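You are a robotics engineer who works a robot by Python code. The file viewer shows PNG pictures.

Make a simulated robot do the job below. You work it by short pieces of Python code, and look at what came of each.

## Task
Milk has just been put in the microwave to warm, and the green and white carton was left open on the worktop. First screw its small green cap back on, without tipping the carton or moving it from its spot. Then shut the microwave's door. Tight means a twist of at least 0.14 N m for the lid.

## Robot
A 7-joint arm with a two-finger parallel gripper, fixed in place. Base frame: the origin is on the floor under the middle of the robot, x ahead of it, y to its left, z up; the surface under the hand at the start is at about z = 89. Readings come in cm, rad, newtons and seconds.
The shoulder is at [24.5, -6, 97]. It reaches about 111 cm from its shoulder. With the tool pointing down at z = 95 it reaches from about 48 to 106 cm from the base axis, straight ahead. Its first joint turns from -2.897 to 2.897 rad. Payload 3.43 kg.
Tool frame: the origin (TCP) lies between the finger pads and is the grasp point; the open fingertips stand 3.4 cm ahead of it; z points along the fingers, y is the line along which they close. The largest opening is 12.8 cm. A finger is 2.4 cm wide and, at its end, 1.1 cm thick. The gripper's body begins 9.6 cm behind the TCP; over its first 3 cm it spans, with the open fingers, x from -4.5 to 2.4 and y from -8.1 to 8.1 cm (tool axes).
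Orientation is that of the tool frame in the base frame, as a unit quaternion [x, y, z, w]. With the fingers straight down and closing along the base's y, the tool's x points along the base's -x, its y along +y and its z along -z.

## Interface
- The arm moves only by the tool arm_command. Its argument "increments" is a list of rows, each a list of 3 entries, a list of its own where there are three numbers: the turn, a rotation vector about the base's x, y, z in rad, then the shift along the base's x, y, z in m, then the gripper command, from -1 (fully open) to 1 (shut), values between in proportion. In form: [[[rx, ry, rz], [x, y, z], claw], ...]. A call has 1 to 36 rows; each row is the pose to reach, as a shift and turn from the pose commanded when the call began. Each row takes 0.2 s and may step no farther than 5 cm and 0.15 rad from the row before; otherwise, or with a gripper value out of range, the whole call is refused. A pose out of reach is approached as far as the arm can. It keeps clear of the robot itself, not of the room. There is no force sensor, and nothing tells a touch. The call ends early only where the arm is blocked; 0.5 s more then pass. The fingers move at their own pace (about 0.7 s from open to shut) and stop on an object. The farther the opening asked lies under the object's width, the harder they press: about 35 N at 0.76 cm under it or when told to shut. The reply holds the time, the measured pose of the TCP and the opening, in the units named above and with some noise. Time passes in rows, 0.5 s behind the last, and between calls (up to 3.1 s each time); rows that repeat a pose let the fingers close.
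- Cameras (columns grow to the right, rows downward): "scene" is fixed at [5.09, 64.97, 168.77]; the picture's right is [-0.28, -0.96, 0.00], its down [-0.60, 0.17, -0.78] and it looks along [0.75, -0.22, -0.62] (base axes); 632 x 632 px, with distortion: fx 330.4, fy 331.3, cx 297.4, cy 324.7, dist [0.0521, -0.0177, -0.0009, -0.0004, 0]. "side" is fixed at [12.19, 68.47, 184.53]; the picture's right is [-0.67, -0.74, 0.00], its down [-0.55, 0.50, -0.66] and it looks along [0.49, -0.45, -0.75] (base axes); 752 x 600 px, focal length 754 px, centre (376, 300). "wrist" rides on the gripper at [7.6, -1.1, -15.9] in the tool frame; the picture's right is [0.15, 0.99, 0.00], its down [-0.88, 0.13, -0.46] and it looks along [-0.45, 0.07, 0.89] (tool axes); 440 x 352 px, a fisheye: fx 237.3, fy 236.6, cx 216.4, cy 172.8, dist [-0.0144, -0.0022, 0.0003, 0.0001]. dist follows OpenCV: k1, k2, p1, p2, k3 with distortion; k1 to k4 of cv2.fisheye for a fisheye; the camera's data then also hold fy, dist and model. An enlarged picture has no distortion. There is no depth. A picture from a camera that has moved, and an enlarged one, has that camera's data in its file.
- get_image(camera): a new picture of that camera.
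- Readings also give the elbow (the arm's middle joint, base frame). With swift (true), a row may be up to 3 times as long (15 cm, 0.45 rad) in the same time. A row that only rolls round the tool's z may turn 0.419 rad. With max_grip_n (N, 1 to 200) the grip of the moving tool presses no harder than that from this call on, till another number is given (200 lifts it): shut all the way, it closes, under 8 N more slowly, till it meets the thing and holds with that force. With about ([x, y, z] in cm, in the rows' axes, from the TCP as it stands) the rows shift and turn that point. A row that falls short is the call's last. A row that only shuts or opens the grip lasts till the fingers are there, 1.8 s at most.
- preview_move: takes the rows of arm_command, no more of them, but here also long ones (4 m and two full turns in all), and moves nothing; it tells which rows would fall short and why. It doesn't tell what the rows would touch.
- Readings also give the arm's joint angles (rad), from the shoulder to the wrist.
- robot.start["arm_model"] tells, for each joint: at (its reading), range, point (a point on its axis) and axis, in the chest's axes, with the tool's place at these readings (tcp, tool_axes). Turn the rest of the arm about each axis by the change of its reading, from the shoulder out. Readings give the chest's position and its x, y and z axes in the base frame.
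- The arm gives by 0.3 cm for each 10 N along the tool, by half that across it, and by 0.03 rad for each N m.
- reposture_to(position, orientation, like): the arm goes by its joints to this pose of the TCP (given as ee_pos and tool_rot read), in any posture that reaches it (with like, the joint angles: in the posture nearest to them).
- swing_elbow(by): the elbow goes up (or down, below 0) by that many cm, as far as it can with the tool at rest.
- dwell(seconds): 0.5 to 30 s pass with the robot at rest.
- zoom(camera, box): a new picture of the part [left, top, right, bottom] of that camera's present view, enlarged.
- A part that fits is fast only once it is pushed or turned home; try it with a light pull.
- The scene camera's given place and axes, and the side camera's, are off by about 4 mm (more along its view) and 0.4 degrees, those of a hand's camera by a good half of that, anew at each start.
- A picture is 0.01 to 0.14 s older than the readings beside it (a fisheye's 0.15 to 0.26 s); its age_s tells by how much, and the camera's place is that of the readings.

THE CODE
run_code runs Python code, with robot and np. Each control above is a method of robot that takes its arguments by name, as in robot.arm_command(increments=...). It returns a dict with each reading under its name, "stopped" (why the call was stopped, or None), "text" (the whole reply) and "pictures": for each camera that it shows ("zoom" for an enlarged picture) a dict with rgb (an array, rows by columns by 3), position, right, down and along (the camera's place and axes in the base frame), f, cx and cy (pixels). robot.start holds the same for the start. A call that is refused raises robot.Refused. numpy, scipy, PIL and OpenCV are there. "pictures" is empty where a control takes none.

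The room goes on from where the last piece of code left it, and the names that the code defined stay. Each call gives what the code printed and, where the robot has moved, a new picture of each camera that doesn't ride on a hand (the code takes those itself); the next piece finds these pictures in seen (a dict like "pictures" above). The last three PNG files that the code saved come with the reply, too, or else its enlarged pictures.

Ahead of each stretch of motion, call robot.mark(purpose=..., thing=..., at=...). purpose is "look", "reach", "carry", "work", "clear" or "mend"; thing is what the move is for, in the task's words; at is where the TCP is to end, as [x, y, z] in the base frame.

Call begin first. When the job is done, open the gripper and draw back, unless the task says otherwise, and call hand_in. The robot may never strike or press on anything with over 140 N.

Request:
begin()

```text
The code runs in /workdir/runs/start0.
t: 0.0
ee_pos: [55.12, 20.38, 132.12]
tool_rot: [0.001, 1.0, 0.0, -0.001]
opening: 12.81
joint angles: [-0.639, -0.065, 0.096, 1.354, -0.01, 1.841, 0.747]
elbow: [25.19, -4.9, 143.01]
chest position: [25.81, 0.09, 96.65]
chest axes: [[0.9999, -0.0003, -0.0137], [0.0003, 1.0, 0.0], [0.0137, 0.0, 0.9999]]
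at 0 s; pictures: scene, side
```

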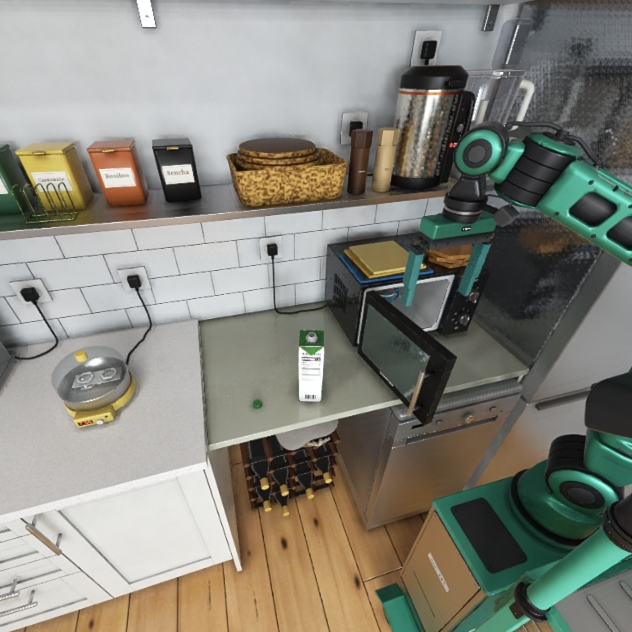

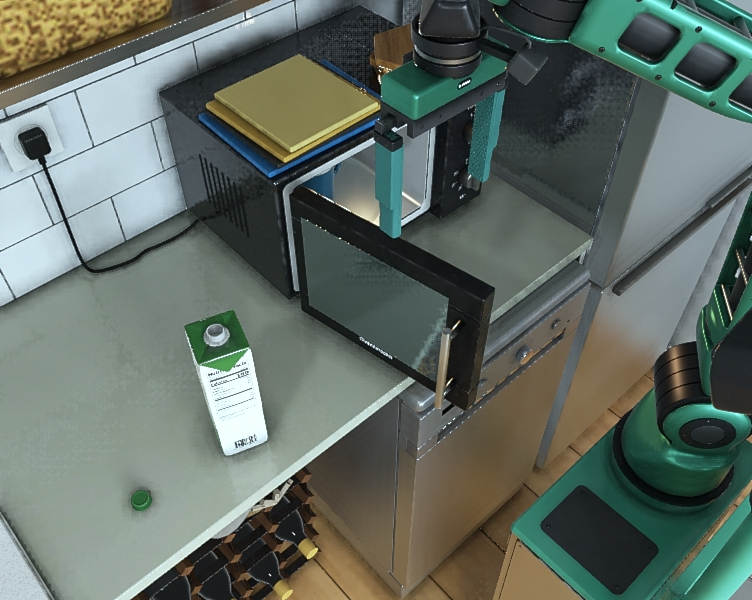

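```python
import json
print(robot.start.keys())
for k,v in robot.start.items():
    if k!='pictures': print(k, v)
for k,v in robot.start['pictures'].items():
    print(k,{a:b for a,b in v.items() if a!='rgb'})
from PIL import Image
def save(p,name): Image.fromarray(p['rgb']).save(name)
z1=robot.zoom(camera='side',box=[160,290,290,420]); save(z1['pictures']['zoom'],'z1.png')
z2=robot.zoom(camera='scene',box=[270,315,360,405]); save(z2['pictures']['zoom'],'z2.png')
z3=robot.zoom(camera='side',box=[100,450,200,550]); save(z3['pictures']['zoom'],'z3.png')
print({a:b for a,b in z1['pictures']['zoom'].items() if a!='rgb'}, z1['pictures']['zoom']['rgb'].shape)
```

```text
dict_keys(['stopped', 'text', 't', 'ee_pos', 'tool_rot', 'opening', 'joint angles', 'elbow', 'chest position', 'chest axes', 'pictures', 'arm_model'])
stopped None
text t: 0.0
ee_pos: [55.12, 20.38, 132.12]
tool_rot: [0.001, 1.0, 0.0, -0.001]
opening: 12.81
joint angles: [-0.639, -0.065, 0.096, 1.354, -0.01, 1.841, 0.747]
elbow: [25.19, -4.9, 143.01]
chest position: [25.81, 0.09, 96.65]
chest axes: [[0.9999, -0.0003, -0.0137], [0.0003, 1.0, 0.0], [0.0137, 0.0, 0.9999]]
t 0.0
ee_pos [55.12, 20.38, 132.12]
tool_rot [0.001, 1.0, 0.0, -0.001]
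opening 12.81
joint angles [-0.639, -0.065, 0.096, 1.354, -0.01, 1.841, 0.747]
elbow [25.19, -4.9, 143.01]
chest position [25.81, 0.09, 96.65]
chest axes [[0.9999, -0.0003, -0.0137], [0.0003, 1.0, 0.0], [0.0137, 0.0, 0.9999]]
arm_model {'at': [-0.63897, -0.06528, 0.09652, 1.3549, -0.01082, 1.84167, 0.7463], 'range': [[-2.86234, 2.86234], [-1.46608, 2.05949], [-2.56563, 2.56563], [0.03491, 2.56563], [-1.46608, 1.46608], [-2.00713, 2.00713], [-3.00197, 3.00197]], 'point': [[-1.12, -6.0, -14.65], [-1.33, -6.0, 0.35], [-2.23, -6.53, 13.98], [-1.28, -5.0, 46.1], [20.3, 14.78, 59.19], [26.34, 20.42, 61.66], [26.53, 20.42, 54.67]], 'axis': [[0.0137, 0.0, -0.9999], [-0.5964, 0.8027, -0.0082], [-0.066, -0.0389, 0.9971], [-0.6707, 0.7416, -0.0154], [0.2227, 0.1815, -0.9578], [-0.6783, 0.7345, -0.0186], [0.0273, -0.0001, -0.9996]], 'slides': [False, False, False, False, False, False, False], 'tcp': [27.02, 20.42, 36.57], 'tool_axes': [[-0.9996, 0.0004, -0.0273], [0.0004, 1.0, -0.0001], [0.0273, -0.0001, -0.9996]]}
scene {'position': array([  5.09,  64.97, 168.77]), 'right': array([-0.2812, -0.9597,  0.    ]), 'down': array([-0.5953,  0.1744, -0.7843]), 'along': array([ 0.7527, -0.2205, -0.6203]), 'f': 330.4, 'cx': 297.4, 'cy': 324.7, 'fy': 331.3, 'dist': array([ 0.0521, -0.0177, -0.0009, -0.0004,  0.    ]), 'model': 'radial', 'age_s': 0.043}
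wrist {'position': array([ 47.52,  19.3 , 148.  ]), 'right': array([-1.446e-01,  9.895e-01,  1.000e-04]), 'down': array([0.8803, 0.1287, 0.4568]), 'along': array([ 0.452 ,  0.0661, -0.8896]), 'f': 237.3, 'cx': 216.4, 'cy': 172.8, 'fy': 236.6, 'dist': array([-0.0144, -0.0022,  0.0003,  0.0001]), 'model': 'fisheye', 'age_s': 0.185}
side {'position': array([ 12.19,  68.47, 184.53]), 'right': array([-0.674 , -0.7388,  0.    ]), 'down': array([-0.5527,  0.5042, -0.6636]), 'along': array([ 0.4902, -0.4472, -0.7481]), 'f': 753.7, 'cx': 376.0, 'cy': 300.0, 'age_s': 0.014}
{'position': array([ 12.19,  68.47, 184.53]), 'right': array([-0.674 , -0.7388,  0.    ]), 'down': array([-0.5527,  0.5042, -0.6636]), 'along': array([ 0.4902, -0.4472, -0.7481]), 'f': 3478.5, 'cx': 1072.9, 'cy': 46.2, 'age_s': 0.014} (600, 752, 3)
at 0 s; pictures: z1.png, z2.png, z3.png
```

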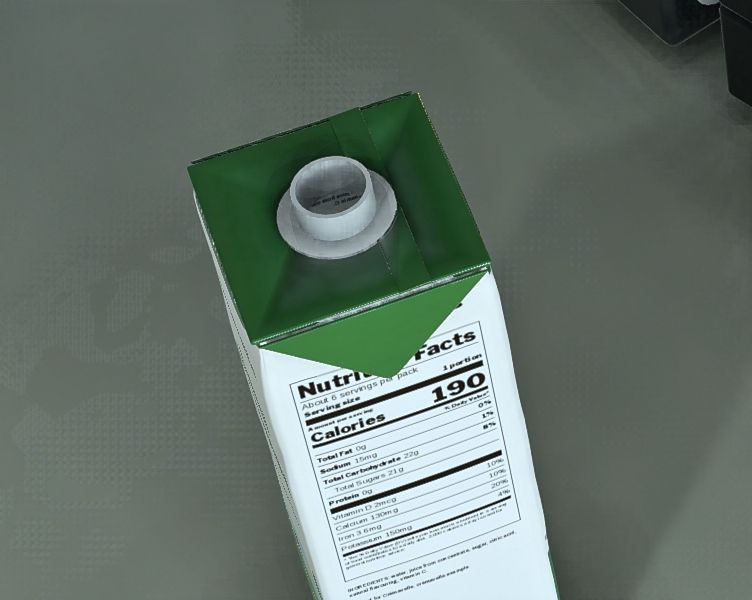

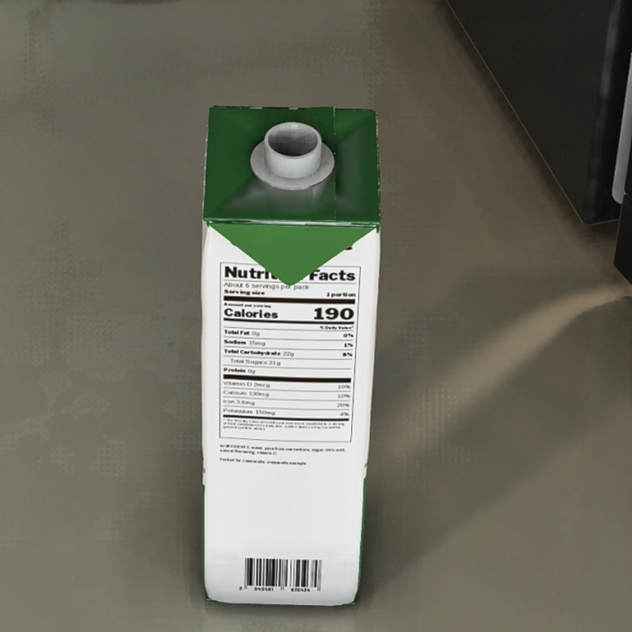

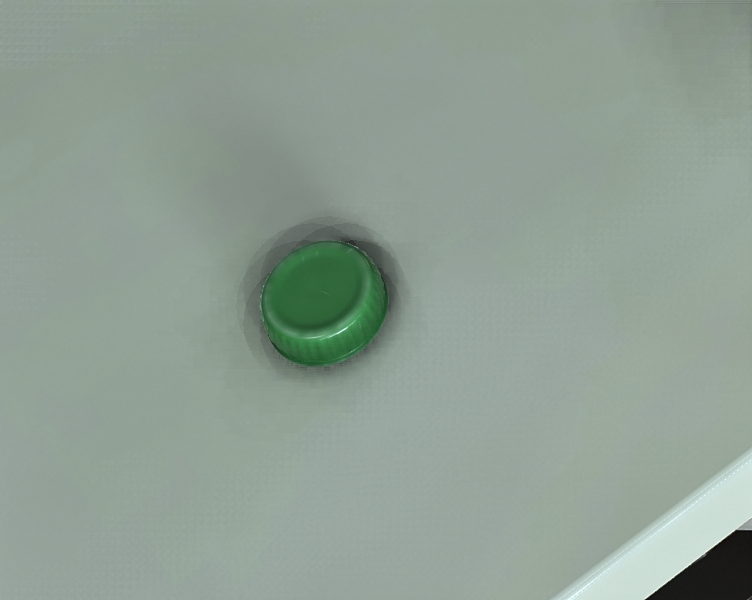

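```python
z4=robot.zoom(camera='scene',box=[227,374,287,434]); save(z4['pictures']['zoom'],'z4.png')
w0=robot.get_image(camera='wrist'); 
Image.fromarray(w0['pictures']['wrist']['rgb']).resize((1320,1056),Image.LANCZOS).save('w0.png')
z5=robot.zoom(camera='side',box=[270,130,530,440]); save(z5['pictures']['zoom'],'z5.png')
for z in (z2,z3,z4,z5): print({a:b for a,b in z['pictures']['zoom'].items() if a!='rgb'})
```

```text
{'position': array([  5.09,  64.97, 168.77]), 'right': array([-0.2812, -0.9597,  0.    ]), 'down': array([-0.5953,  0.1744, -0.7843]), 'along': array([ 0.7527, -0.2205, -0.6203]), 'f': 2322.6, 'cx': 192.6, 'cy': 69.1, 'age_s': 0.043}
{'position': array([ 12.19,  68.47, 184.53]), 'right': array([-0.674 , -0.7388,  0.    ]), 'down': array([-0.5527,  0.5042, -0.6636]), 'along': array([ 0.4902, -0.4472, -0.7481]), 'f': 4522.0, 'cx': 1732.0, 'cy': -900.0, 'age_s': 0.014}
{'position': array([  5.09,  64.97, 168.77]), 'right': array([-0.2812, -0.9597,  0.    ]), 'down': array([-0.5953,  0.1744, -0.7843]), 'along': array([ 0.7527, -0.2205, -0.6203]), 'f': 3493.6, 'cx': 741.6, 'cy': -516.8, 'age_s': 0.043}
{'position': array([ 12.19,  68.47, 184.53]), 'right': array([-0.674 , -0.7388,  0.    ]), 'down': array([-0.5527,  0.5042, -0.6636]), 'along': array([ 0.4902, -0.4472, -0.7481]), 'f': 1458.7, 'cx': 329.5, 'cy': 329.0, 'age_s': 0.014}
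at 0 s; pictures: z4.png, w0.png, z5.png
```

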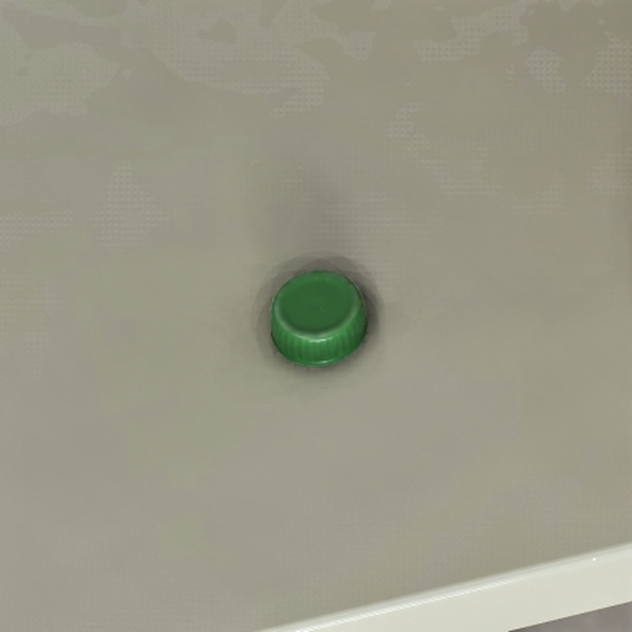

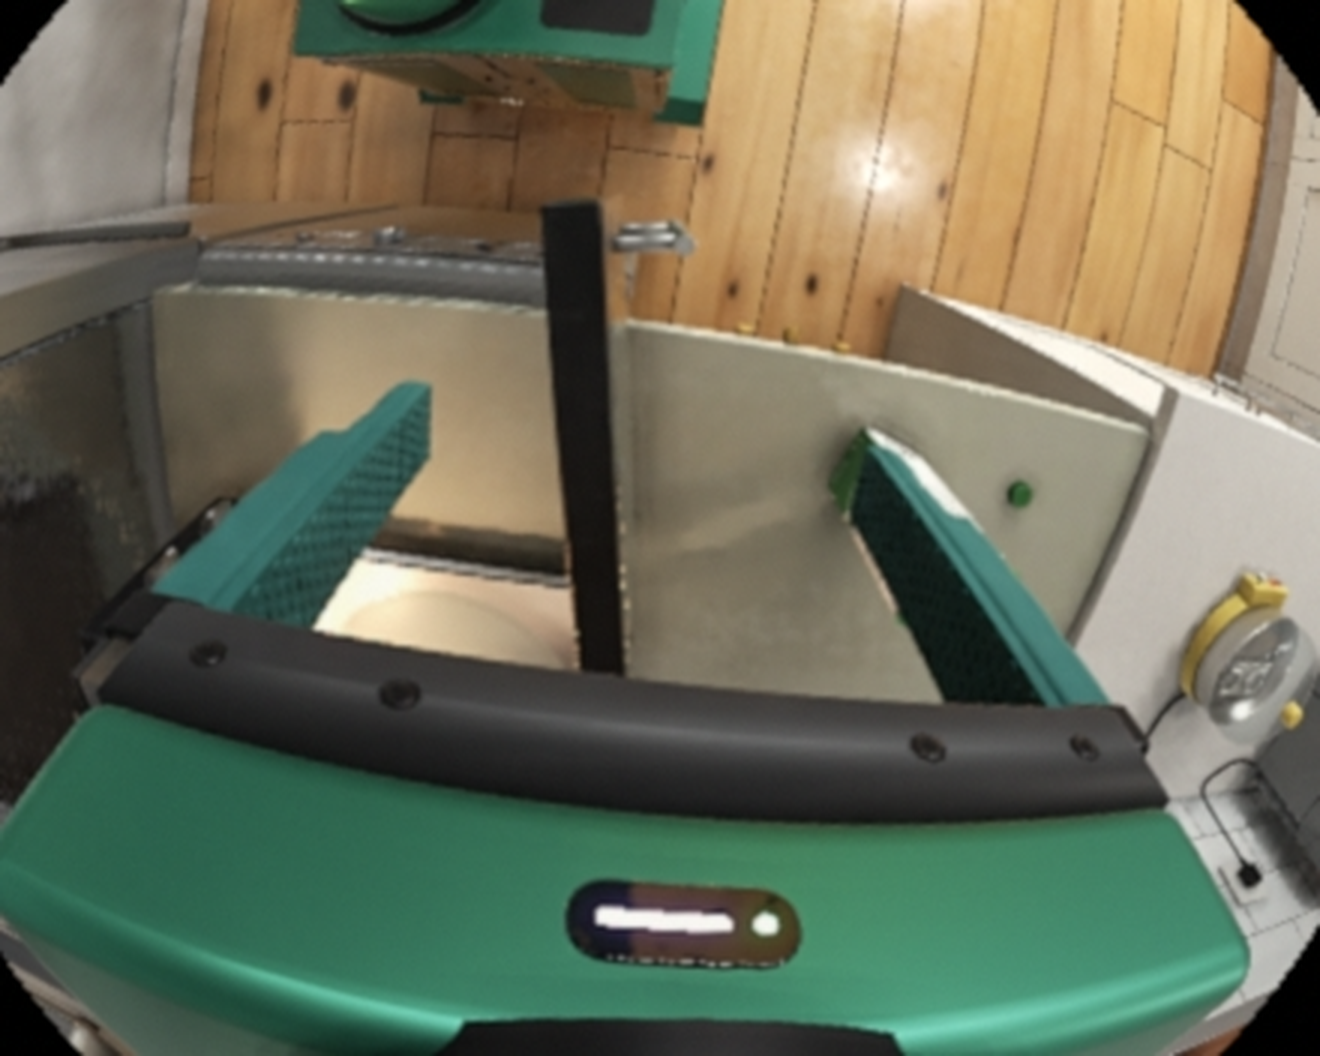

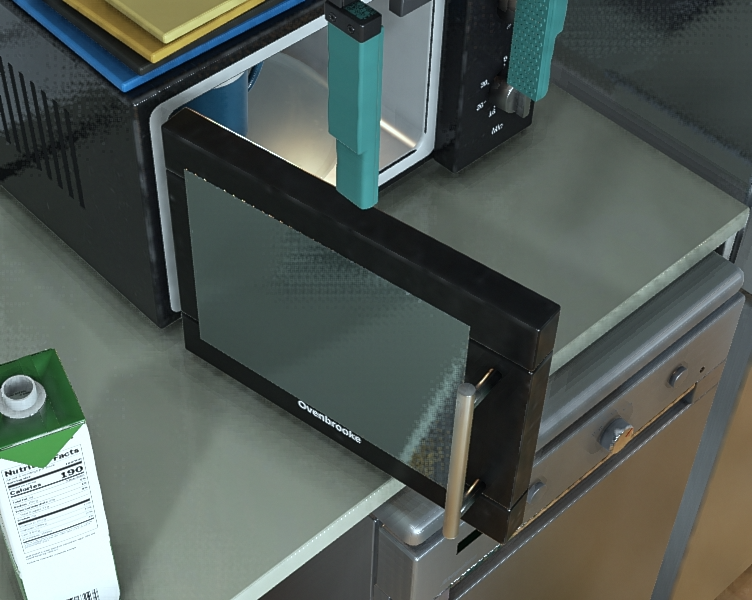

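```python
import cv2
from scipy.spatial.transform import Rotation as R
def cam(z,k='zoom'): return z['pictures'][k]
def ray(p,u,v):
    fy=p.get('fy',p['f']); m=p.get('model')
    K=np.array([[p['f'],0,p['cx']],[0,fy,p['cy']],[0,0,1.]])
    pt=np.array([[[u,v]]],float)
    if m=='fisheye': x,y=cv2.fisheye.undistortPoints(pt,K,np.array(p['dist'],float))[0,0]
    elif m=='radial': x,y=cv2.undistortPoints(pt,K,np.array(p['dist'],float))[0,0]
    else: x,y=(u-p['cx'])/p['f'],(v-p['cy'])/fy
    d=x*np.array(p['right'])+y*np.array(p['down'])+np.array(p['along'])
    return np.array(p['position'],float),d/np.linalg.norm(d)
def proj(p,X):
    X=np.atleast_2d(X).astype(float)-p['position']
    c=np.stack([X@p['right'],X@p['down'],X@p['along']],1)
    fy=p.get('fy',p['f']); m=p.get('model')
    K=np.array([[p['f'],0,p['cx']],[0,fy,p['cy']],[0,0,1.]])
    if m=='fisheye': return cv2.fisheye.projectPoints(c[None],np.zeros(3),np.zeros(3),K,np.array(p['dist'],float))[0][0]
    d=np.array(p['dist'],float) if m=='radial' else np.zeros(5)
    return cv2.projectPoints(c,np.zeros(3),np.zeros(3),K,d)[0][:,0]
def onz(p,u,v,z):
    o,d=ray(p,u,v); return o+d*(z-o[2])/d[2]
def tri(*obs):
    A=np.zeros((3,3));b=np.zeros(3);rs=[]
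    for p,u,v in obs:
        o,d=ray(p,u,v);M=np.eye(3)-np.outer(d,d);A+=M;b+=M@o;rs.append((o,M))
    X=np.linalg.solve(A,b); return X,[round(float(np.linalg.norm(M@(X-o))),2) for o,M in rs]
np.set_printoptions(precision=2,suppress=True)
Z1,Z2,Z3,Z4,Z5=[cam(z) for z in (z1,z2,z3,z4,z5)]; W0=cam(w0,'wrist')
print('cap top',tri((Z3,317,289),(Z4,318,303)))
print('cap top3',tri((Z3,317,289),(Z4,318,303),(W0,1020/3-.33,493/3-.33)))
print('spout top',tri((Z1,330,185),(Z2,293,139)))
for n,a,b in [('FL',(256,344),(203,221)),('FR',(490,264),(380,223)),('BL',(189,165),(209,107)),('BR',(418,92),(376,110)),('tip',(391,378),(290,287))]:
    print(n,tri((Z1,*a),(Z2,*b)))
S=robot.start['pictures']['side'];C=robot.start['pictures']['scene']
print('bottom L', onz(Z2,206,603,89),onz(S,226,456,89),'R',onz(Z2,355,605,89),onz(S,267,440,89))
for z in (89,90,90.5):print(z,onz(Z3,317,289,z),onz(Z4,318,303,z),onz(W0,1020/3-.33,493/3-.33,z))
print('door top outer', tri((Z5,560,307),(W0,543/3,208/3)),tri((Z5,541,332),(W0,598/3,203/3)))
print('handle top', tri((Z5,465,388),(W0,685/3,240/3)))
```

```text
cap top (array([71.69, 59.  , 85.87]), [0.55, 0.55])
cap top3 (array([68.76, 59.39, 90.07]), [0.62, 0.67, 0.07])
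spout top (array([ 71.34,  41.94, 109.7 ]), [0.5, 0.5])
FL (array([ 69.04,  46.24, 108.44]), [0.42, 0.42])
FR (array([ 66.82,  39.9 , 108.65]), [0.51, 0.51])
BL (array([ 75.68,  44.06, 108.41]), [0.47, 0.47])
BR (array([ 73.37,  37.69, 108.6 ]), [0.51, 0.51])
tip (array([ 68.07,  43.01, 104.94]), [0.5, 0.5])
bottom L [66.29 46.44 89.  ] [67.21 47.34 89.  ] R [64.39 40.34 89.  ] [65.36 41.42 89.  ]
89 [69.74 59.83 89.  ] [69.27 58.7  89.  ] [69.13 60.21 89.  ]
90 [69.14 59.92 90.  ] [68.46 58.78 90.  ] [68.76 59.51 90.  ]
90.5 [68.84 59.97 90.5 ] [68.06 58.82 90.5 ] [68.58 59.17 90.5 ]
door top outer (array([ 49.22,  14.63, 114.94]), [0.08, 0.08]) (array([ 48.68,  17.07, 114.82]), [0.11, 0.11])
handle top (array([ 50.33,  21.6 , 111.34]), [0.15, 0.15])
at 0 s; pictures: none, as the robot has not moved
```

```python
f1=robot.zoom(camera='side',box=[370,130,510,250]); save(cam(f1),'f1.png')
f2=robot.zoom(camera='scene',box=[395,230,485,320]); save(cam(f2),'f2.png')
f3=robot.zoom(camera='wrist',box=[110,80,330,230]); save(cam(f3),'f3.png')
for z in (f1,f2,f3): print({a:b for a,b in cam(z).items() if a!='rgb'}, cam(z)['rgb'].shape); print(z['text'])
def T(r): return np.array(r['ee_pos']),R.from_quat(r['tool_rot'])
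p0,R0=T(robot.start)
tips=np.array([[sx*1.2,sy*y,3.4] for sy in(-1,1) for y in (6.4,7.5) for sx in (-1,1)])
for z in (f1,f2,f3): print(np.c_[tips,proj(cam(z),p0+R0.apply(tips))])
```

```text
{'position': array([ 12.19,  68.47, 184.53]), 'right': array([-0.67, -0.74,  0.  ]), 'down': array([-0.55,  0.5 , -0.66]), 'along': array([ 0.49, -0.45, -0.75]), 'f': 3768.4, 'cx': 56.0, 'cy': 850.0, 'age_s': 0.014} (600, 752, 3)
5.00 times; it has an f, cx and cy of its own
{'position': array([  5.09,  64.97, 168.77]), 'right': array([-0.28, -0.96,  0.  ]), 'down': array([-0.6 ,  0.17, -0.78]), 'along': array([ 0.75, -0.22, -0.62]), 'f': 2344.1, 'cx': -683.8, 'cy': 664.1, 'age_s': 0.043} (632, 632, 3)
7.09 times; it has an f, cx and cy of its own
{'position': array([ 47.52,  19.3 , 148.  ]), 'right': array([-0.14,  0.99,  0.  ]), 'down': array([0.88, 0.13, 0.46]), 'along': array([ 0.45,  0.07, -0.89]), 'f': 411.6, 'cx': 211.3, 'cy': 258.1, 'age_s': 0.185} (440, 440, 3)
1.73 times; it has an f, cx and cy of its own
[[ -1.2   -6.4    3.4  508.17 213.62]
 [  1.2   -6.4    3.4  584.61 262.64]
 [ -1.2   -7.5    3.4  540.43 193.52]
 [  1.2   -7.5    3.4  616.88 242.  ]
 [ -1.2    6.4    3.4  104.45 465.13]
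 [  1.2    6.4    3.4  180.39 521.29]
 [ -1.2    7.5    3.4   67.12 488.39]
 [  1.2    7.5    3.4  142.97 545.24]]
[[ -1.2   -6.4    3.4  400.93 413.92]
 [  1.2   -6.4    3.4  449.47 453.59]
 [ -1.2   -7.5    3.4  430.51 408.76]
 [  1.2   -7.5    3.4  479.63 448.18]
 [ -1.2    6.4    3.4   42.15 476.51]
 [  1.2    6.4    3.4   83.36 519.39]
 [ -1.2    7.5    3.4   10.01 482.12]
 [  1.2    7.5    3.4   50.53 525.29]]
[[ -1.2   -6.4    3.4   81.74 223.15]
 [  1.2   -6.4    3.4   81.93 177.09]
 [ -1.2   -7.5    3.4   59.64 220.17]
 [  1.2   -7.5    3.4   58.6  173.77]
 [ -1.2    6.4    3.4  327.84 256.31]
 [  1.2    6.4    3.4  341.07 213.94]
 [ -1.2    7.5    3.4  348.08 259.04]
 [  1.2    7.5    3.4  362.33 216.96]]
at 0 s; pictures: f1.png, f2.png, f3.png
```

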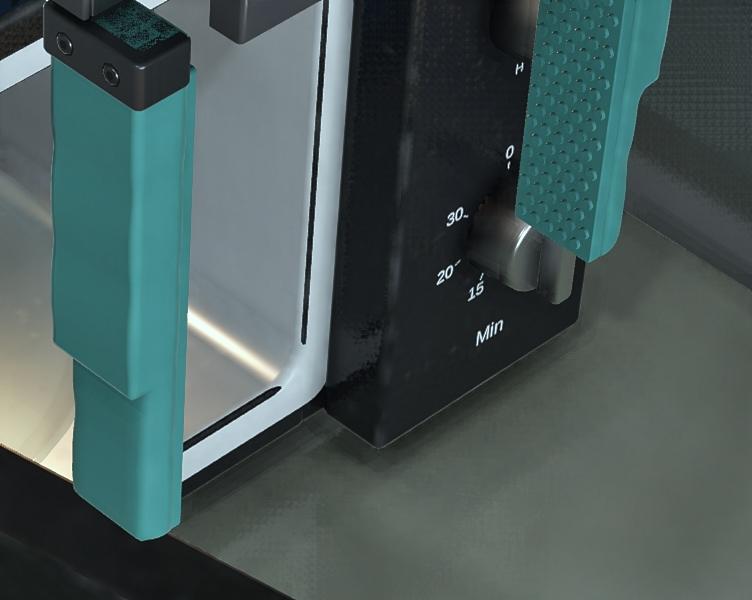

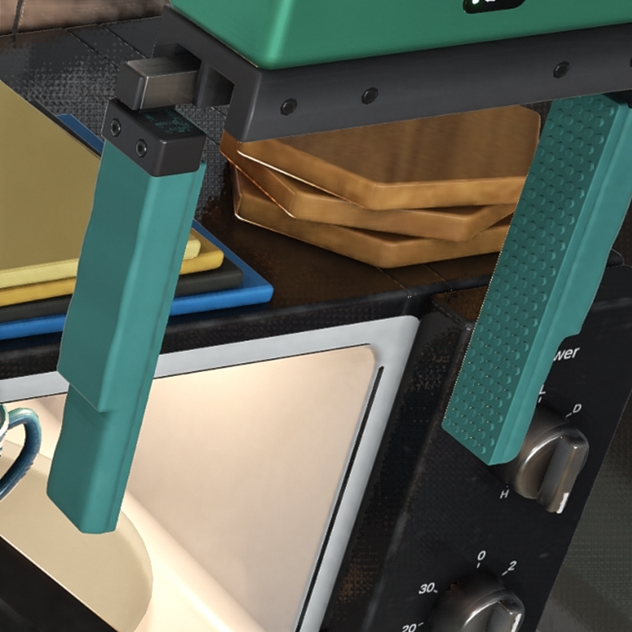

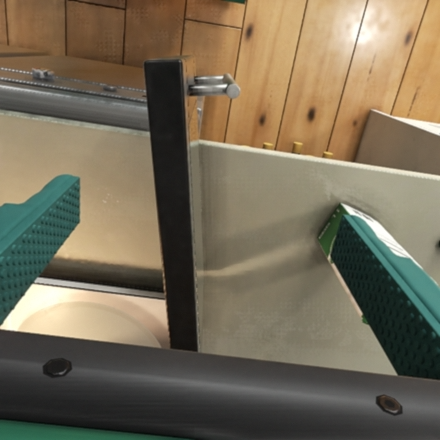

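```python
RD=R.from_quat([0,1,0,0])
def Ryaw(y): return R.from_rotvec([0,0,y])*RD
def claw(w): return float(np.clip(1-2*w/12.8,-1,1))
cmd={'p':np.array([55.12,20.38,132.12]),'yaw':0.0}
def ease(n,a=0.25):
    t=(np.arange(n)+.5)/n
    v=np.minimum(1,np.minimum(t,1-t)/a); v=np.sin(v*np.pi/2)
    return np.cumsum(v)/v.sum()
def bez(P,s):
    P=np.array(P,float); u=np.linspace(0,1,400)[:,None]
    Q=[np.repeat(p[None],400,0) for p in P]
    while len(Q)>1: Q=[(1-u)*a+u*b for a,b in zip(Q[:-1],Q[1:])]
    c=Q[0]; L=np.r_[0,np.cumsum(np.linalg.norm(np.diff(c,axis=0),axis=1))]
    return np.stack([np.interp(np.asarray(s)*L[-1],L,c[:,i]) for i in range(3)],1)
def rows_of(ps,yaws,cl):
    cl=np.broadcast_to(cl,len(ps)); yaws=np.broadcast_to(yaws,len(ps))
    return [[[0,0,float(y-cmd['yaw'])],[float(a) for a in (np.array(p)-cmd['p'])/100],float(c)] for p,y,c in zip(ps,yaws,cl)]
def go(ps,yaws,cl,**kw):
    r=robot.arm_command(increments=rows_of(ps,yaws,cl),**kw)
    cmd['p']=np.array(ps[-1],float); cmd['yaw']=float(np.broadcast_to(yaws,len(ps))[-1])
    print(r['text']); return r
n=24; s=ease(n,0.22)
ps=bez([cmd['p'],(60,40,132),(68.9,59.7,128),(68.9,59.7,100)],s)
yaws=2.76*s
print(np.c_[ps,yaws]); print(np.diff(yaws).max(),np.linalg.norm(np.diff(ps,axis=0),axis=1).max())
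rows=rows_of(ps,yaws,np.interp(s,[0,0.6],[-1,claw(5.2)]))
print(robot.preview_move(increments=rows)['text'])
ps2=[ps[5],ps[11],ps[17],ps[-1],(68.9,59.7,92.7),(68.9,59.7,117),(71.4,42.4,117),(71.4,42.4,112),(71.4,42.4,112),(71.4,42.4,112),(71.4,42.4,112)]
y2=[yaws[5],yaws[11],yaws[17],2.76,2.76,3.0,3.6,3.6,1.8,0,-2.0]
print(robot.preview_move(increments=rows_of(ps2,y2,0.2)))
```

```text
[[ 55.23  20.81 132.12   0.02]
 [ 55.55  22.06 132.1    0.08]
 [ 56.07  24.02 132.05   0.17]
 [ 56.77  26.51 131.93   0.29]
 [ 57.59  29.3  131.72   0.42]
 [ 58.47  32.15 131.4    0.56]
 [ 59.39  34.97 130.96   0.7 ]
 [ 60.33  37.75 130.37   0.83]
 [ 61.28  40.49 129.6    0.97]
 [ 62.25  43.16 128.64   1.11]
 [ 63.21  45.73 127.45   1.24]
 [ 64.14  48.19 126.01   1.38]
 [ 65.04  50.47 124.3    1.52]
 [ 65.87  52.55 122.31   1.65]
 [ 66.62  54.38 120.05   1.79]
 [ 67.27  55.92 117.57   1.93]
 [ 67.8   57.18 114.9    2.06]
 [ 68.22  58.15 112.1    2.2 ]
 [ 68.53  58.86 109.21   2.34]
 [ 68.73  59.32 106.34   2.47]
 [ 68.84  59.57 103.76   2.59]
 [ 68.89  59.67 101.74   2.68]
 [ 68.9   59.7  100.44   2.74]
 [ 68.9   59.7  100.     2.76]]
0.13672747826112364 2.9969044894248125
would fall short: row 8, 9, 10, 11, 12, 13, 14, 15, 16, 17, 18, 19, 20, 21, 22, 23, 24 (row 8: the arm would meet the robot's body; short by 2.9 cm and 0.14 rad; another posture of the arm reaches the last pose)
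{'stopped': None, 'text': "would fall short: row 2, 3, 4, 5, 6, 7, 8, 9, 10 (row 2: the arm would meet the robot's body; short by 13.8 cm and 0.628 rad; another posture of the arm reaches the last pose)", 'would fall short': "row 2, 3, 4, 5, 6, 7, 8, 9, 10 (row 2: the arm would meet the robot's body; short by 13.8 cm and 0.628 rad; another posture of the arm reaches the last pose)", 'pictures': {}}
at 0 s; pictures: scene, side
```

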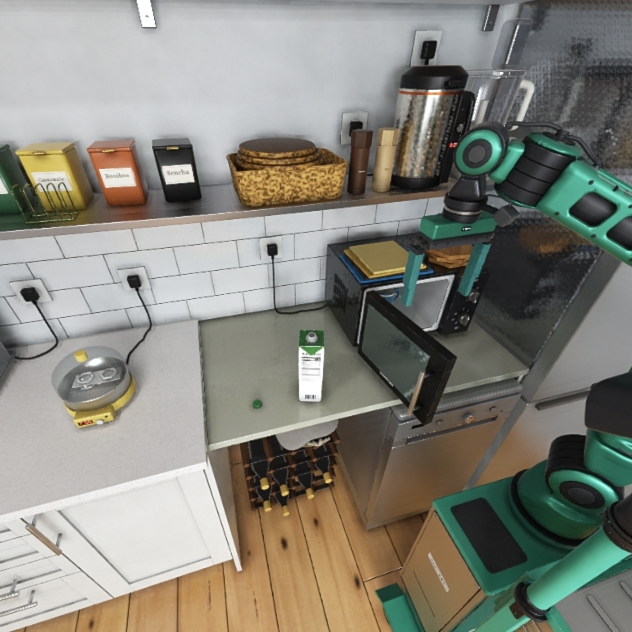

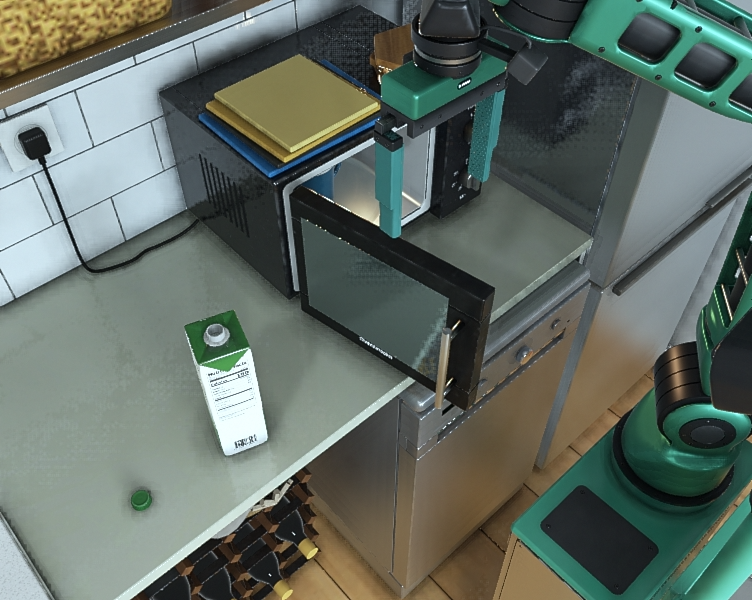

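```python
def pv(ps,ys,c=0.2):
    t=robot.preview_move(increments=rows_of(ps,ys,c))['text']; return t
cap=(68.9,59.7,100); 
base=[ps[5],ps[11],ps[17],ps[-1]]
print('no yaw',pv(base,[0]*4))
for name,pt in [('cap100',(68.9,59.7,100)),('cap93',(68.9,59.7,92.7)),('cap117',(68.9,59.7,117)),('spout117',(71.4,42.4,117)),('spout112',(71.4,42.4,112))]:
    ys=list(np.arange(0,3.81,0.2))
    print(name,'ccw',pv([ps[5],pt]+[pt]*len(ys),[0,0]+ys))
    ys=list(np.arange(0,-2.61,-0.2))
    print(name,'cw',pv([ps[5],pt]+[pt]*len(ys),[0,0]+ys))
```

```text
no yaw would fall short: row 3 (row 3: joint 6 at its end (1 is at the shoulder); short by 5.6 cm and 0.0 rad; another posture of the arm reaches the last pose)
cap100 ccw every row is in reach
cap100 cw every row is in reach
cap93 ccw every row is in reach
cap93 cw every row is in reach
cap117 ccw would fall short: row 2, 3, 4, 5, 6, 7, 8, 9, 10, 11, 12, 13, 14, 15, 16, 17, 18, 19, 20, 21, 22 (row 2: joint 6 at its end (1 is at the shoulder); short by 9.4 cm and 0.017 rad; no clear posture reaches the last pose from here; it does with the tool turned by [0.524, -0.07, 0.0] rad about the base axes)
cap117 cw would fall short: row 2, 3, 4, 5, 6, 7, 8, 9, 10, 11, 12, 13, 14, 15, 16 (row 2: joint 6 at its end (1 is at the shoulder); short by 9.4 cm and 0.017 rad; no clear posture reaches the last pose from here; it does with the tool turned by [0.506, -0.122, 0.0] rad about the base axes)
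spout117 ccw every row is in reach
spout117 cw every row is in reach
spout112 ccw every row is in reach
spout112 cw every row is in reach
at 0 s; pictures: scene, side
```

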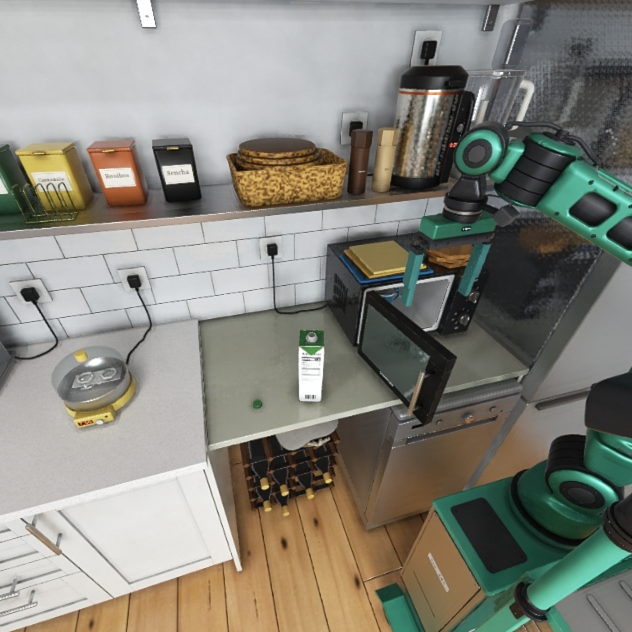

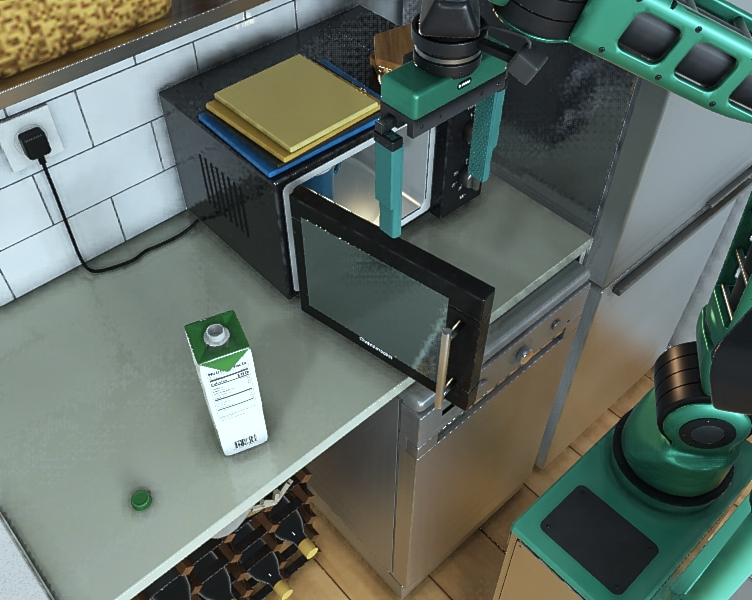

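```python
from scipy.optimize import least_squares
AM=robot.start['arm_model']; cp=np.array(robot.start['chest position']); CA=np.array(robot.start['chest axes']).T
def fk(q):
    Rr=np.eye(3);t=np.zeros(3);pts=[]
    for i in range(7):
        p=np.array(AM['point'][i]);a=np.array(AM['axis'][i]);a=a/np.linalg.norm(a)
        pts.append(cp+CA@(Rr@p+t))
        Ri=R.from_rotvec(a*(q[i]-AM['at'][i])).as_matrix()
        t=t+Rr@(p-Ri@p); Rr=Rr@Ri
    return cp+CA@(Rr@np.array(AM['tcp'])+t), CA@Rr@np.array(AM['tool_axes']).T, np.array(pts)
def ik(p,Rt,q0):
    def f(q):
        a,b,_=fk(q); return np.r_[a-p,30*R.from_matrix(b@Rt.as_matrix().T).as_rotvec(),0.3*q[2],0.01*(q-q0)]
    s=least_squares(f,q0,bounds=(np.array(AM['range'])[:,0]-[0,0,0,0,0,1,3],np.array(AM['range'])[:,1]+[0,0,0,0,0,1,3])); return s.x,np.linalg.norm(s.fun[:3])
q0=np.array(AM['at'])
for p in [(55.1,20.4,132.1),(60,37,130),(60,37,122),(60,45,116),(62,52,108),(66,57,103),(68.9,59.7,102),(68.9,59.7,99),(68.9,59.7,92.7),(66,54,112),(68,50,116),(70,42.5,117),(70,42.5,112)]:
    print(p,*ik(np.array(p),Ryaw(0),q0))
# bundle adjustment
BASE={'side':S,'scene':C}
def corr(p,name,x):
    q=dict(p); 
    if name in('side','scene'):
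        i=0 if name=='side' else 6; dR=R.from_rotvec(x[i+3:i+6]); q['position']=p['position']+x[i:i+3]
    else:
        Rt=p['Rt']; dR=R.from_rotvec(Rt.apply(x[15:18])); q['position']=p['position']+Rt.apply(x[12:15])
    for k in('right','down','along'): q[k]=dR.apply(p[k])
    return q
def tag(p,name,r=None):
    p['name']=name
    if r is not None: p['Rt']=T(r)[1]
    return p
for p in (Z1,Z3,Z5,S,cam(f1)): tag(p,'side')
for p in (Z2,Z4,C,cam(f2)): tag(p,'scene')
for p in (W0,cam(f3)): tag(p,'wrist',robot.start)
F1,F2,F3=cam(f1),cam(f2),cam(f3)
known=[] # (pic,u,v,X,sigma_px)
def tp(v,r=robot.start): p,Rr=T(r); return p+Rr.apply(v)
known+=[(F1,517,217,tp([-1.2,-6.4,3.4]),4),(F1,589,263,tp([1.2,-6.4,3.4]),4),(F1,73,489,tp([-1.2,7.5,3.4]),5),(F1,181,524,tp([1.2,6.4,3.4]),4),
 (F2,443,425,tp([-1.2,-6.4,3.4]),3),(F2,490,465,tp([1.2,-6.4,3.4]),3),(F2,47,493,tp([-1.2,7.5,3.4]),4),(F2,116,531,tp([1.2,6.4,3.4]),3),
 (F3,80,222,tp([-1.2,-6.4,3.4]),1.5),(F3,80,177,tp([1.2,-6.4,3.4]),1.5),(F3,329,256,tp([-1.2,6.4,3.4]),1.5),(F3,343,213,tp([1.2,6.4,3.4]),1.5)]
pts={'cap':[(Z3,317,289,3),(Z4,318,303,3),(W0,339.7,164,0.7)],
 'spout':[(Z1,330,185,2),(Z2,293,139,2)],
 'FL':[(Z1,256,344,3),(Z2,203,221,2)],'FR':[(Z1,490,264,3),(Z2,380,223,2),(F3,340,204,2)],'BL':[(Z1,189,165,3),(Z2,209,107,2)],'BR':[(Z1,418,92,3),(Z2,376,110,2),(F3,318,238,2)],
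 'tip':[(Z1,391,378,3),(Z2,290,287,2)],
 'd_in':[(Z5,560,307,2),(F3,145,61,1)],'d_out':[(Z5,541,332,2),(F3,181,58,1)],'h_top':[(Z5,465,388,2),(F3,234,91,1)],
 'wt_corner':[(Z5,748,210,2),(W0,52,96.5,1),(C,529,368,1)],
}
sig=np.array(([.4]*3+[.007]*3)*2+[.22]*3+[.004]*3)
def BA(verbose=True):
    names=list(pts); X0=np.array([tri(*[o[:3] for o in pts[n]])[0] for n in names])
    def f(v):
        x=v[:18]*sig; X=v[18:].reshape(-1,3); r=[v[:18]]
        for p,u,w,Xk,s in known: r.append((proj(corr(p,p['name'],x),Xk)[0]-[u,w])/s)
        for n,Xi in zip(names,X):
            for p,u,w,s in pts[n]: r.append((proj(corr(p,p['name'],x),Xi)[0]-[u,w])/s)
        return np.concatenate(r)
    s=least_squares(f,np.r_[np.zeros(18),X0.ravel()],loss='soft_l1')
    cov=np.linalg.inv(s.jac.T@s.jac); sd=np.sqrt(np.diag(cov))[18:].reshape(-1,3)
    X=dict(zip(names,s.x[18:].reshape(-1,3)))
    if verbose:
        print('cam/sig',s.x[:18]); print('res',s.fun[18:])
        for n,d in zip(names,sd): print(n,X[n],d)
    return s.x[:18]*sig,X
xc,X=BA()
def cc(p): return corr(p,p['name'],xc)
print('bottom', tri((cc(Z2),206,603),(cc(S),226,456)),tri((cc(Z2),355,605),(cc(S),267,440)))
```

```text
(55.1, 20.4, 132.1) [-0.71 -0.04  0.    1.35  0.    1.83  0.71] 1.2106309245518364e-07
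(60, 37, 130) [-0.88  0.32  0.    0.94 -0.    1.88  0.88] 4.017828819281467e-06
(60, 37, 122) [-0.88  0.26  0.    1.24  0.    1.64  0.88] 1.2215159311570862e-06
(60, 45, 116) [-0.97  0.4   0.    1.18  0.06  1.56  0.91] 1.6162701769797976e-06
(62, 52, 108) [-1.    0.58  0.    1.09  0.01  1.47  0.99] 2.484976151140397e-06
(66, 57, 103) [-0.99  0.77  0.    0.87  0.02  1.5   0.97] 5.050143389219985e-06
(68.9, 59.7, 102) [-0.98  0.93 -0.    0.58  0.02  1.62  0.96] 1.3752055814704468e-05
(68.9, 59.7, 99) [-0.98  0.92  0.    0.69  0.04  1.53  0.94] 8.884650207656278e-06
(68.9, 59.7, 92.7) [-0.98  0.92  0.    0.84  0.    1.38  0.97] 5.6348833594543e-06
(66, 54, 112) [-0.97  0.72 -0.    0.74  0.    1.68  0.96] 7.83480328415045e-06
(68, 50, 116) [-0.91  0.68 -0.    0.72  0.    1.75  0.91] 8.44559405788575e-06
(70, 42.5, 117) [-0.82  0.53  0.    0.95  0.    1.66  0.82] 3.826689718630722e-06
(70, 42.5, 112) [-0.82  0.51  0.    1.1   0.    1.53  0.81] 2.1934618680493926e-06
cam/sig [ 0.   -0.17 -0.65 -0.45 -0.05  0.62  1.83 -0.25  0.72  0.45  0.92  1.67
  0.    0.13  0.58 -0.04 -1.    0.4 ]
res [-0.51  0.07  0.59  0.91 -0.31  0.22  0.97 -0.11 -0.7  -0.59  0.02 -0.29
 -0.67 -0.54  0.81 -0.53  0.57  0.39  0.57 -0.49 -0.4  -0.28 -0.86 -0.02
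  1.33  0.67 -1.51 -1.88 -0.79  0.2   0.26 -0.2  -0.48  0.14 -0.25  0.2
  0.3  -0.1  -1.34 -0.73  1.95 12.88  2.26 36.44 -0.14  0.11  0.17 -0.06
 -1.08 -0.69  1.58  8.39  1.73 41.1   0.38 -0.3  -0.45  0.14 -0.16 -0.02
 -0.04 -0.07 -0.65 -0.08 -0.15 -0.25 -0.01 -0.   -0.   -0.01  0.25  0.14
 -0.97 -0.26 -1.6  -0.11]
cap [69.32 59.72 89.43] [0.4  0.24 0.61]
spout [ 70.3   42.89 111.01] [0.7  0.31 0.8 ]
FL [ 67.88  47.12 109.95] [0.75 0.29 0.87]
FR [ 69.99  38.92 104.52] [0.85 0.41 1.14]
BL [ 74.58  44.97 109.68] [0.86 0.33 0.91]
BR [ 75.66  37.22 105.99] [0.74 0.35 0.89]
tip [ 67.05  43.92 106.42] [0.76 0.33 0.95]
d_in [ 49.22  14.77 115.25] [0.11 0.12 0.29]
d_out [ 48.65  17.29 115.22] [0.11 0.1  0.27]
h_top [ 50.61  21.65 111.41] [0.12 0.1  0.28]
wt_corner [ 59.44 -27.65  89.5 ] [0.63 1.34 1.36]
bottom (array([69.19, 46.55, 85.6 ]), [0.05, 0.05]) (array([67.54, 40.19, 85.23]), [0.06, 0.06])
at 0 s; pictures: none, as the robot has not moved
```

```python
pts['FR']=pts['FR'][:2]; pts['BR']=pts['BR'][:2]
xc,X=BA()
for z in (89,89.5):print('bottom', onz(cc(Z2),206,603,z),onz(cc(S),226,456,z),onz(cc(Z2),355,605,z),onz(cc(S),267,440,z))
n=28; s=ease(n,0.2)
ps=bez([cmd['p'],(55.5,36,122),(58,55,116),(68.9,59.7,107),(69.1,59.7,99)],s)
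yaws=2.76*np.r_[np.zeros(5),ease(n-5,0.15)]
print(np.c_[ps,yaws]); print(np.diff(yaws).max())
print(pv(ps,yaws))
```

```text
cam/sig [-0.03 -0.11 -0.37 -0.36  0.07  0.61  0.64 -0.36  0.29  0.64 -0.12  1.96
 -0.29  0.15  0.65 -0.03 -0.21  0.62]
res [-0.61 -0.16  0.47  0.68 -0.3   0.03  0.94 -0.36 -0.59 -0.08  0.1   0.05
 -0.51 -0.17  0.97 -0.23  0.48  0.61  0.47 -0.35 -0.15 -0.15 -0.63  0.02
  0.21 -0.13 -0.15  0.3   0.22  0.93  0.06 -0.05 -0.11  0.04 -0.47  0.38
  0.59 -0.18  0.31 -0.23 -0.35  0.11 -0.36  0.28  0.44 -0.14 -0.02  0.01
  0.02 -0.01  0.13 -0.11 -0.15  0.05 -0.08 -0.01 -0.02 -0.04 -0.58 -0.07
 -0.14 -0.23  0.1   0.03  0.03  0.06 -0.01 -0.17 -0.61 -0.39 -0.68  0.31]
cap [69.26 59.84 89.61] [0.34 0.19 0.48]
spout [ 69.47  43.31 112.01] [0.48 0.21 0.53]
FL [ 67.12  47.47 110.91] [0.56 0.22 0.63]
FR [ 65.15  41.29 110.97] [0.51 0.25 0.59]
BL [ 73.57  45.42 110.84] [0.62 0.24 0.63]
BR [ 71.49  39.22 110.93] [0.57 0.27 0.6 ]
tip [ 66.24  44.34 107.5 ] [0.54 0.23 0.64]
d_in [ 49.18  14.77 115.22] [0.1  0.11 0.28]
d_out [ 48.61  17.29 115.19] [0.1  0.1  0.26]
h_top [ 50.57  21.66 111.37] [0.11 0.1  0.27]
wt_corner [ 59.09 -26.92  90.18] [0.58 1.21 1.24]
bottom [66.93 47.48 89.  ] [67.17 47.32 89.  ] [65.09 41.36 89.  ] [65.36 41.4  89.  ]
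bottom [66.54 47.59 89.5 ] [66.88 47.43 89.5 ] [64.72 41.5  89.5 ] [65.08 41.54 89.5 ]
[[ 55.13  20.66 131.94   0.  ]
 [ 55.15  21.46 131.43   0.  ]
 [ 55.2   22.75 130.64   0.  ]
 [ 55.27  24.42 129.64   0.  ]
 [ 55.39  26.35 128.52   0.  ]
 [ 55.55  28.39 127.39   0.03]
 [ 55.75  30.44 126.27   0.12]
 [ 56.    32.49 125.16   0.24]
 [ 56.3   34.54 124.07   0.37]
 [ 56.65  36.58 122.97   0.51]
 [ 57.05  38.61 121.88   0.64]
 [ 57.52  40.62 120.77   0.78]
 [ 58.05  42.61 119.64   0.91]
 [ 58.64  44.56 118.49   1.04]
 [ 59.31  46.46 117.3    1.18]
 [ 60.06  48.31 116.07   1.31]
 [ 60.88  50.1  114.79   1.45]
 [ 61.77  51.8  113.45   1.58]
 [ 62.73  53.4  112.04   1.72]
 [ 63.76  54.89 110.55   1.85]
 [ 64.83  56.23 108.96   1.98]
 [ 65.93  57.4  107.25   2.12]
 [ 67.01  58.36 105.41   2.25]
 [ 67.95  59.07 103.51   2.39]
 [ 68.62  59.48 101.73   2.52]
 [ 68.97  59.65 100.28   2.64]
 [ 69.09  59.7   99.33   2.73]
 [ 69.1   59.7   99.     2.76]]
0.13444155941139302
every row is in reach
at 0 s; pictures: scene, side
```

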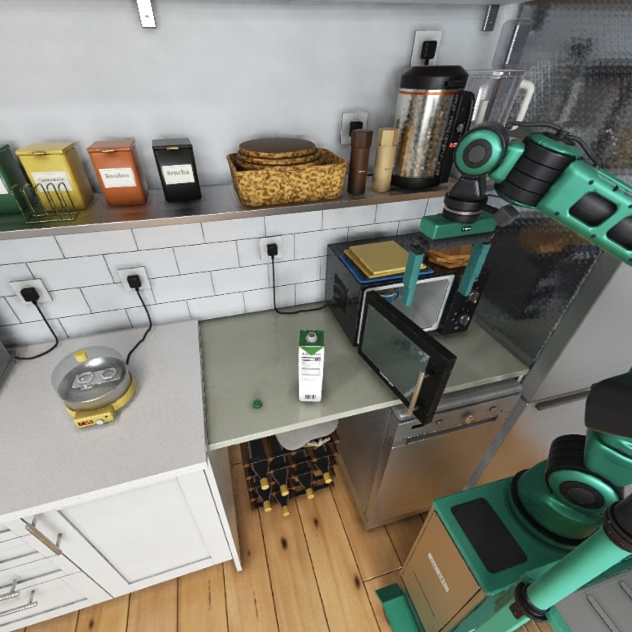

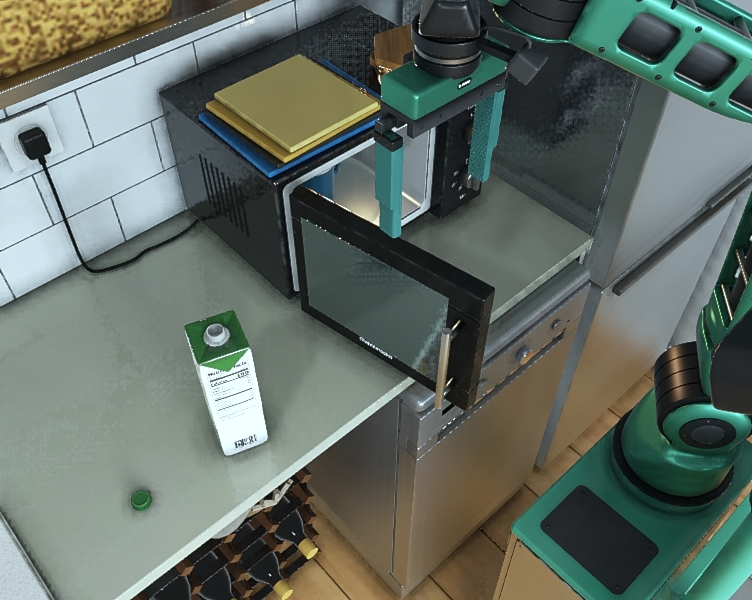

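```python
n=16; s=ease(n,0.25)
ps=bez([cmd['p'],(55.5,32,124),(57,43,118),(60,50,114.5)],s)
yaws=1.35*np.r_[np.zeros(4),ease(n-4,0.2)]
print(np.diff(yaws).max(), pv(ps,yaws))
robot.mark(purpose='reach',thing='green cap',at=[69.2,59.8,92.7])
r1=go(ps,yaws,np.interp(s,[0,0.6],[-1,claw(5.2)]))
w1=robot.get_image(camera='wrist'); W1=tag(cam(w1,'wrist'),'wrist',r1)
Image.fromarray(W1['rgb']).resize((1320,1056),Image.LANCZOS).save('w1.png')
print(w1.keys(), w1['text'])
```

```text
0.13099396667671037 every row is in reach
t: 4.5
ee_pos: [59.76, 50.04, 114.4]
tool_rot: [-0.624, 0.782, -0.002, 0.001]
opening: 5.19
joint angles: [-0.934, 0.534, 0.04, 0.984, -0.653, 1.628, 0.272]
elbow: [40.36, 15.35, 134.31]
joints allow a turn about the tool's z of: [4.538, -4.014]
chest position: [25.82, 0.09, 96.65]
chest axes: [[0.9999, -0.0002, -0.0137], [0.0002, 1.0, 0.0], [0.0137, 0.0, 0.9999]]
dict_keys(['stopped', 'text', 'taken', 'pictures']) taken
at 4 s; pictures: scene, side, w1.png
```

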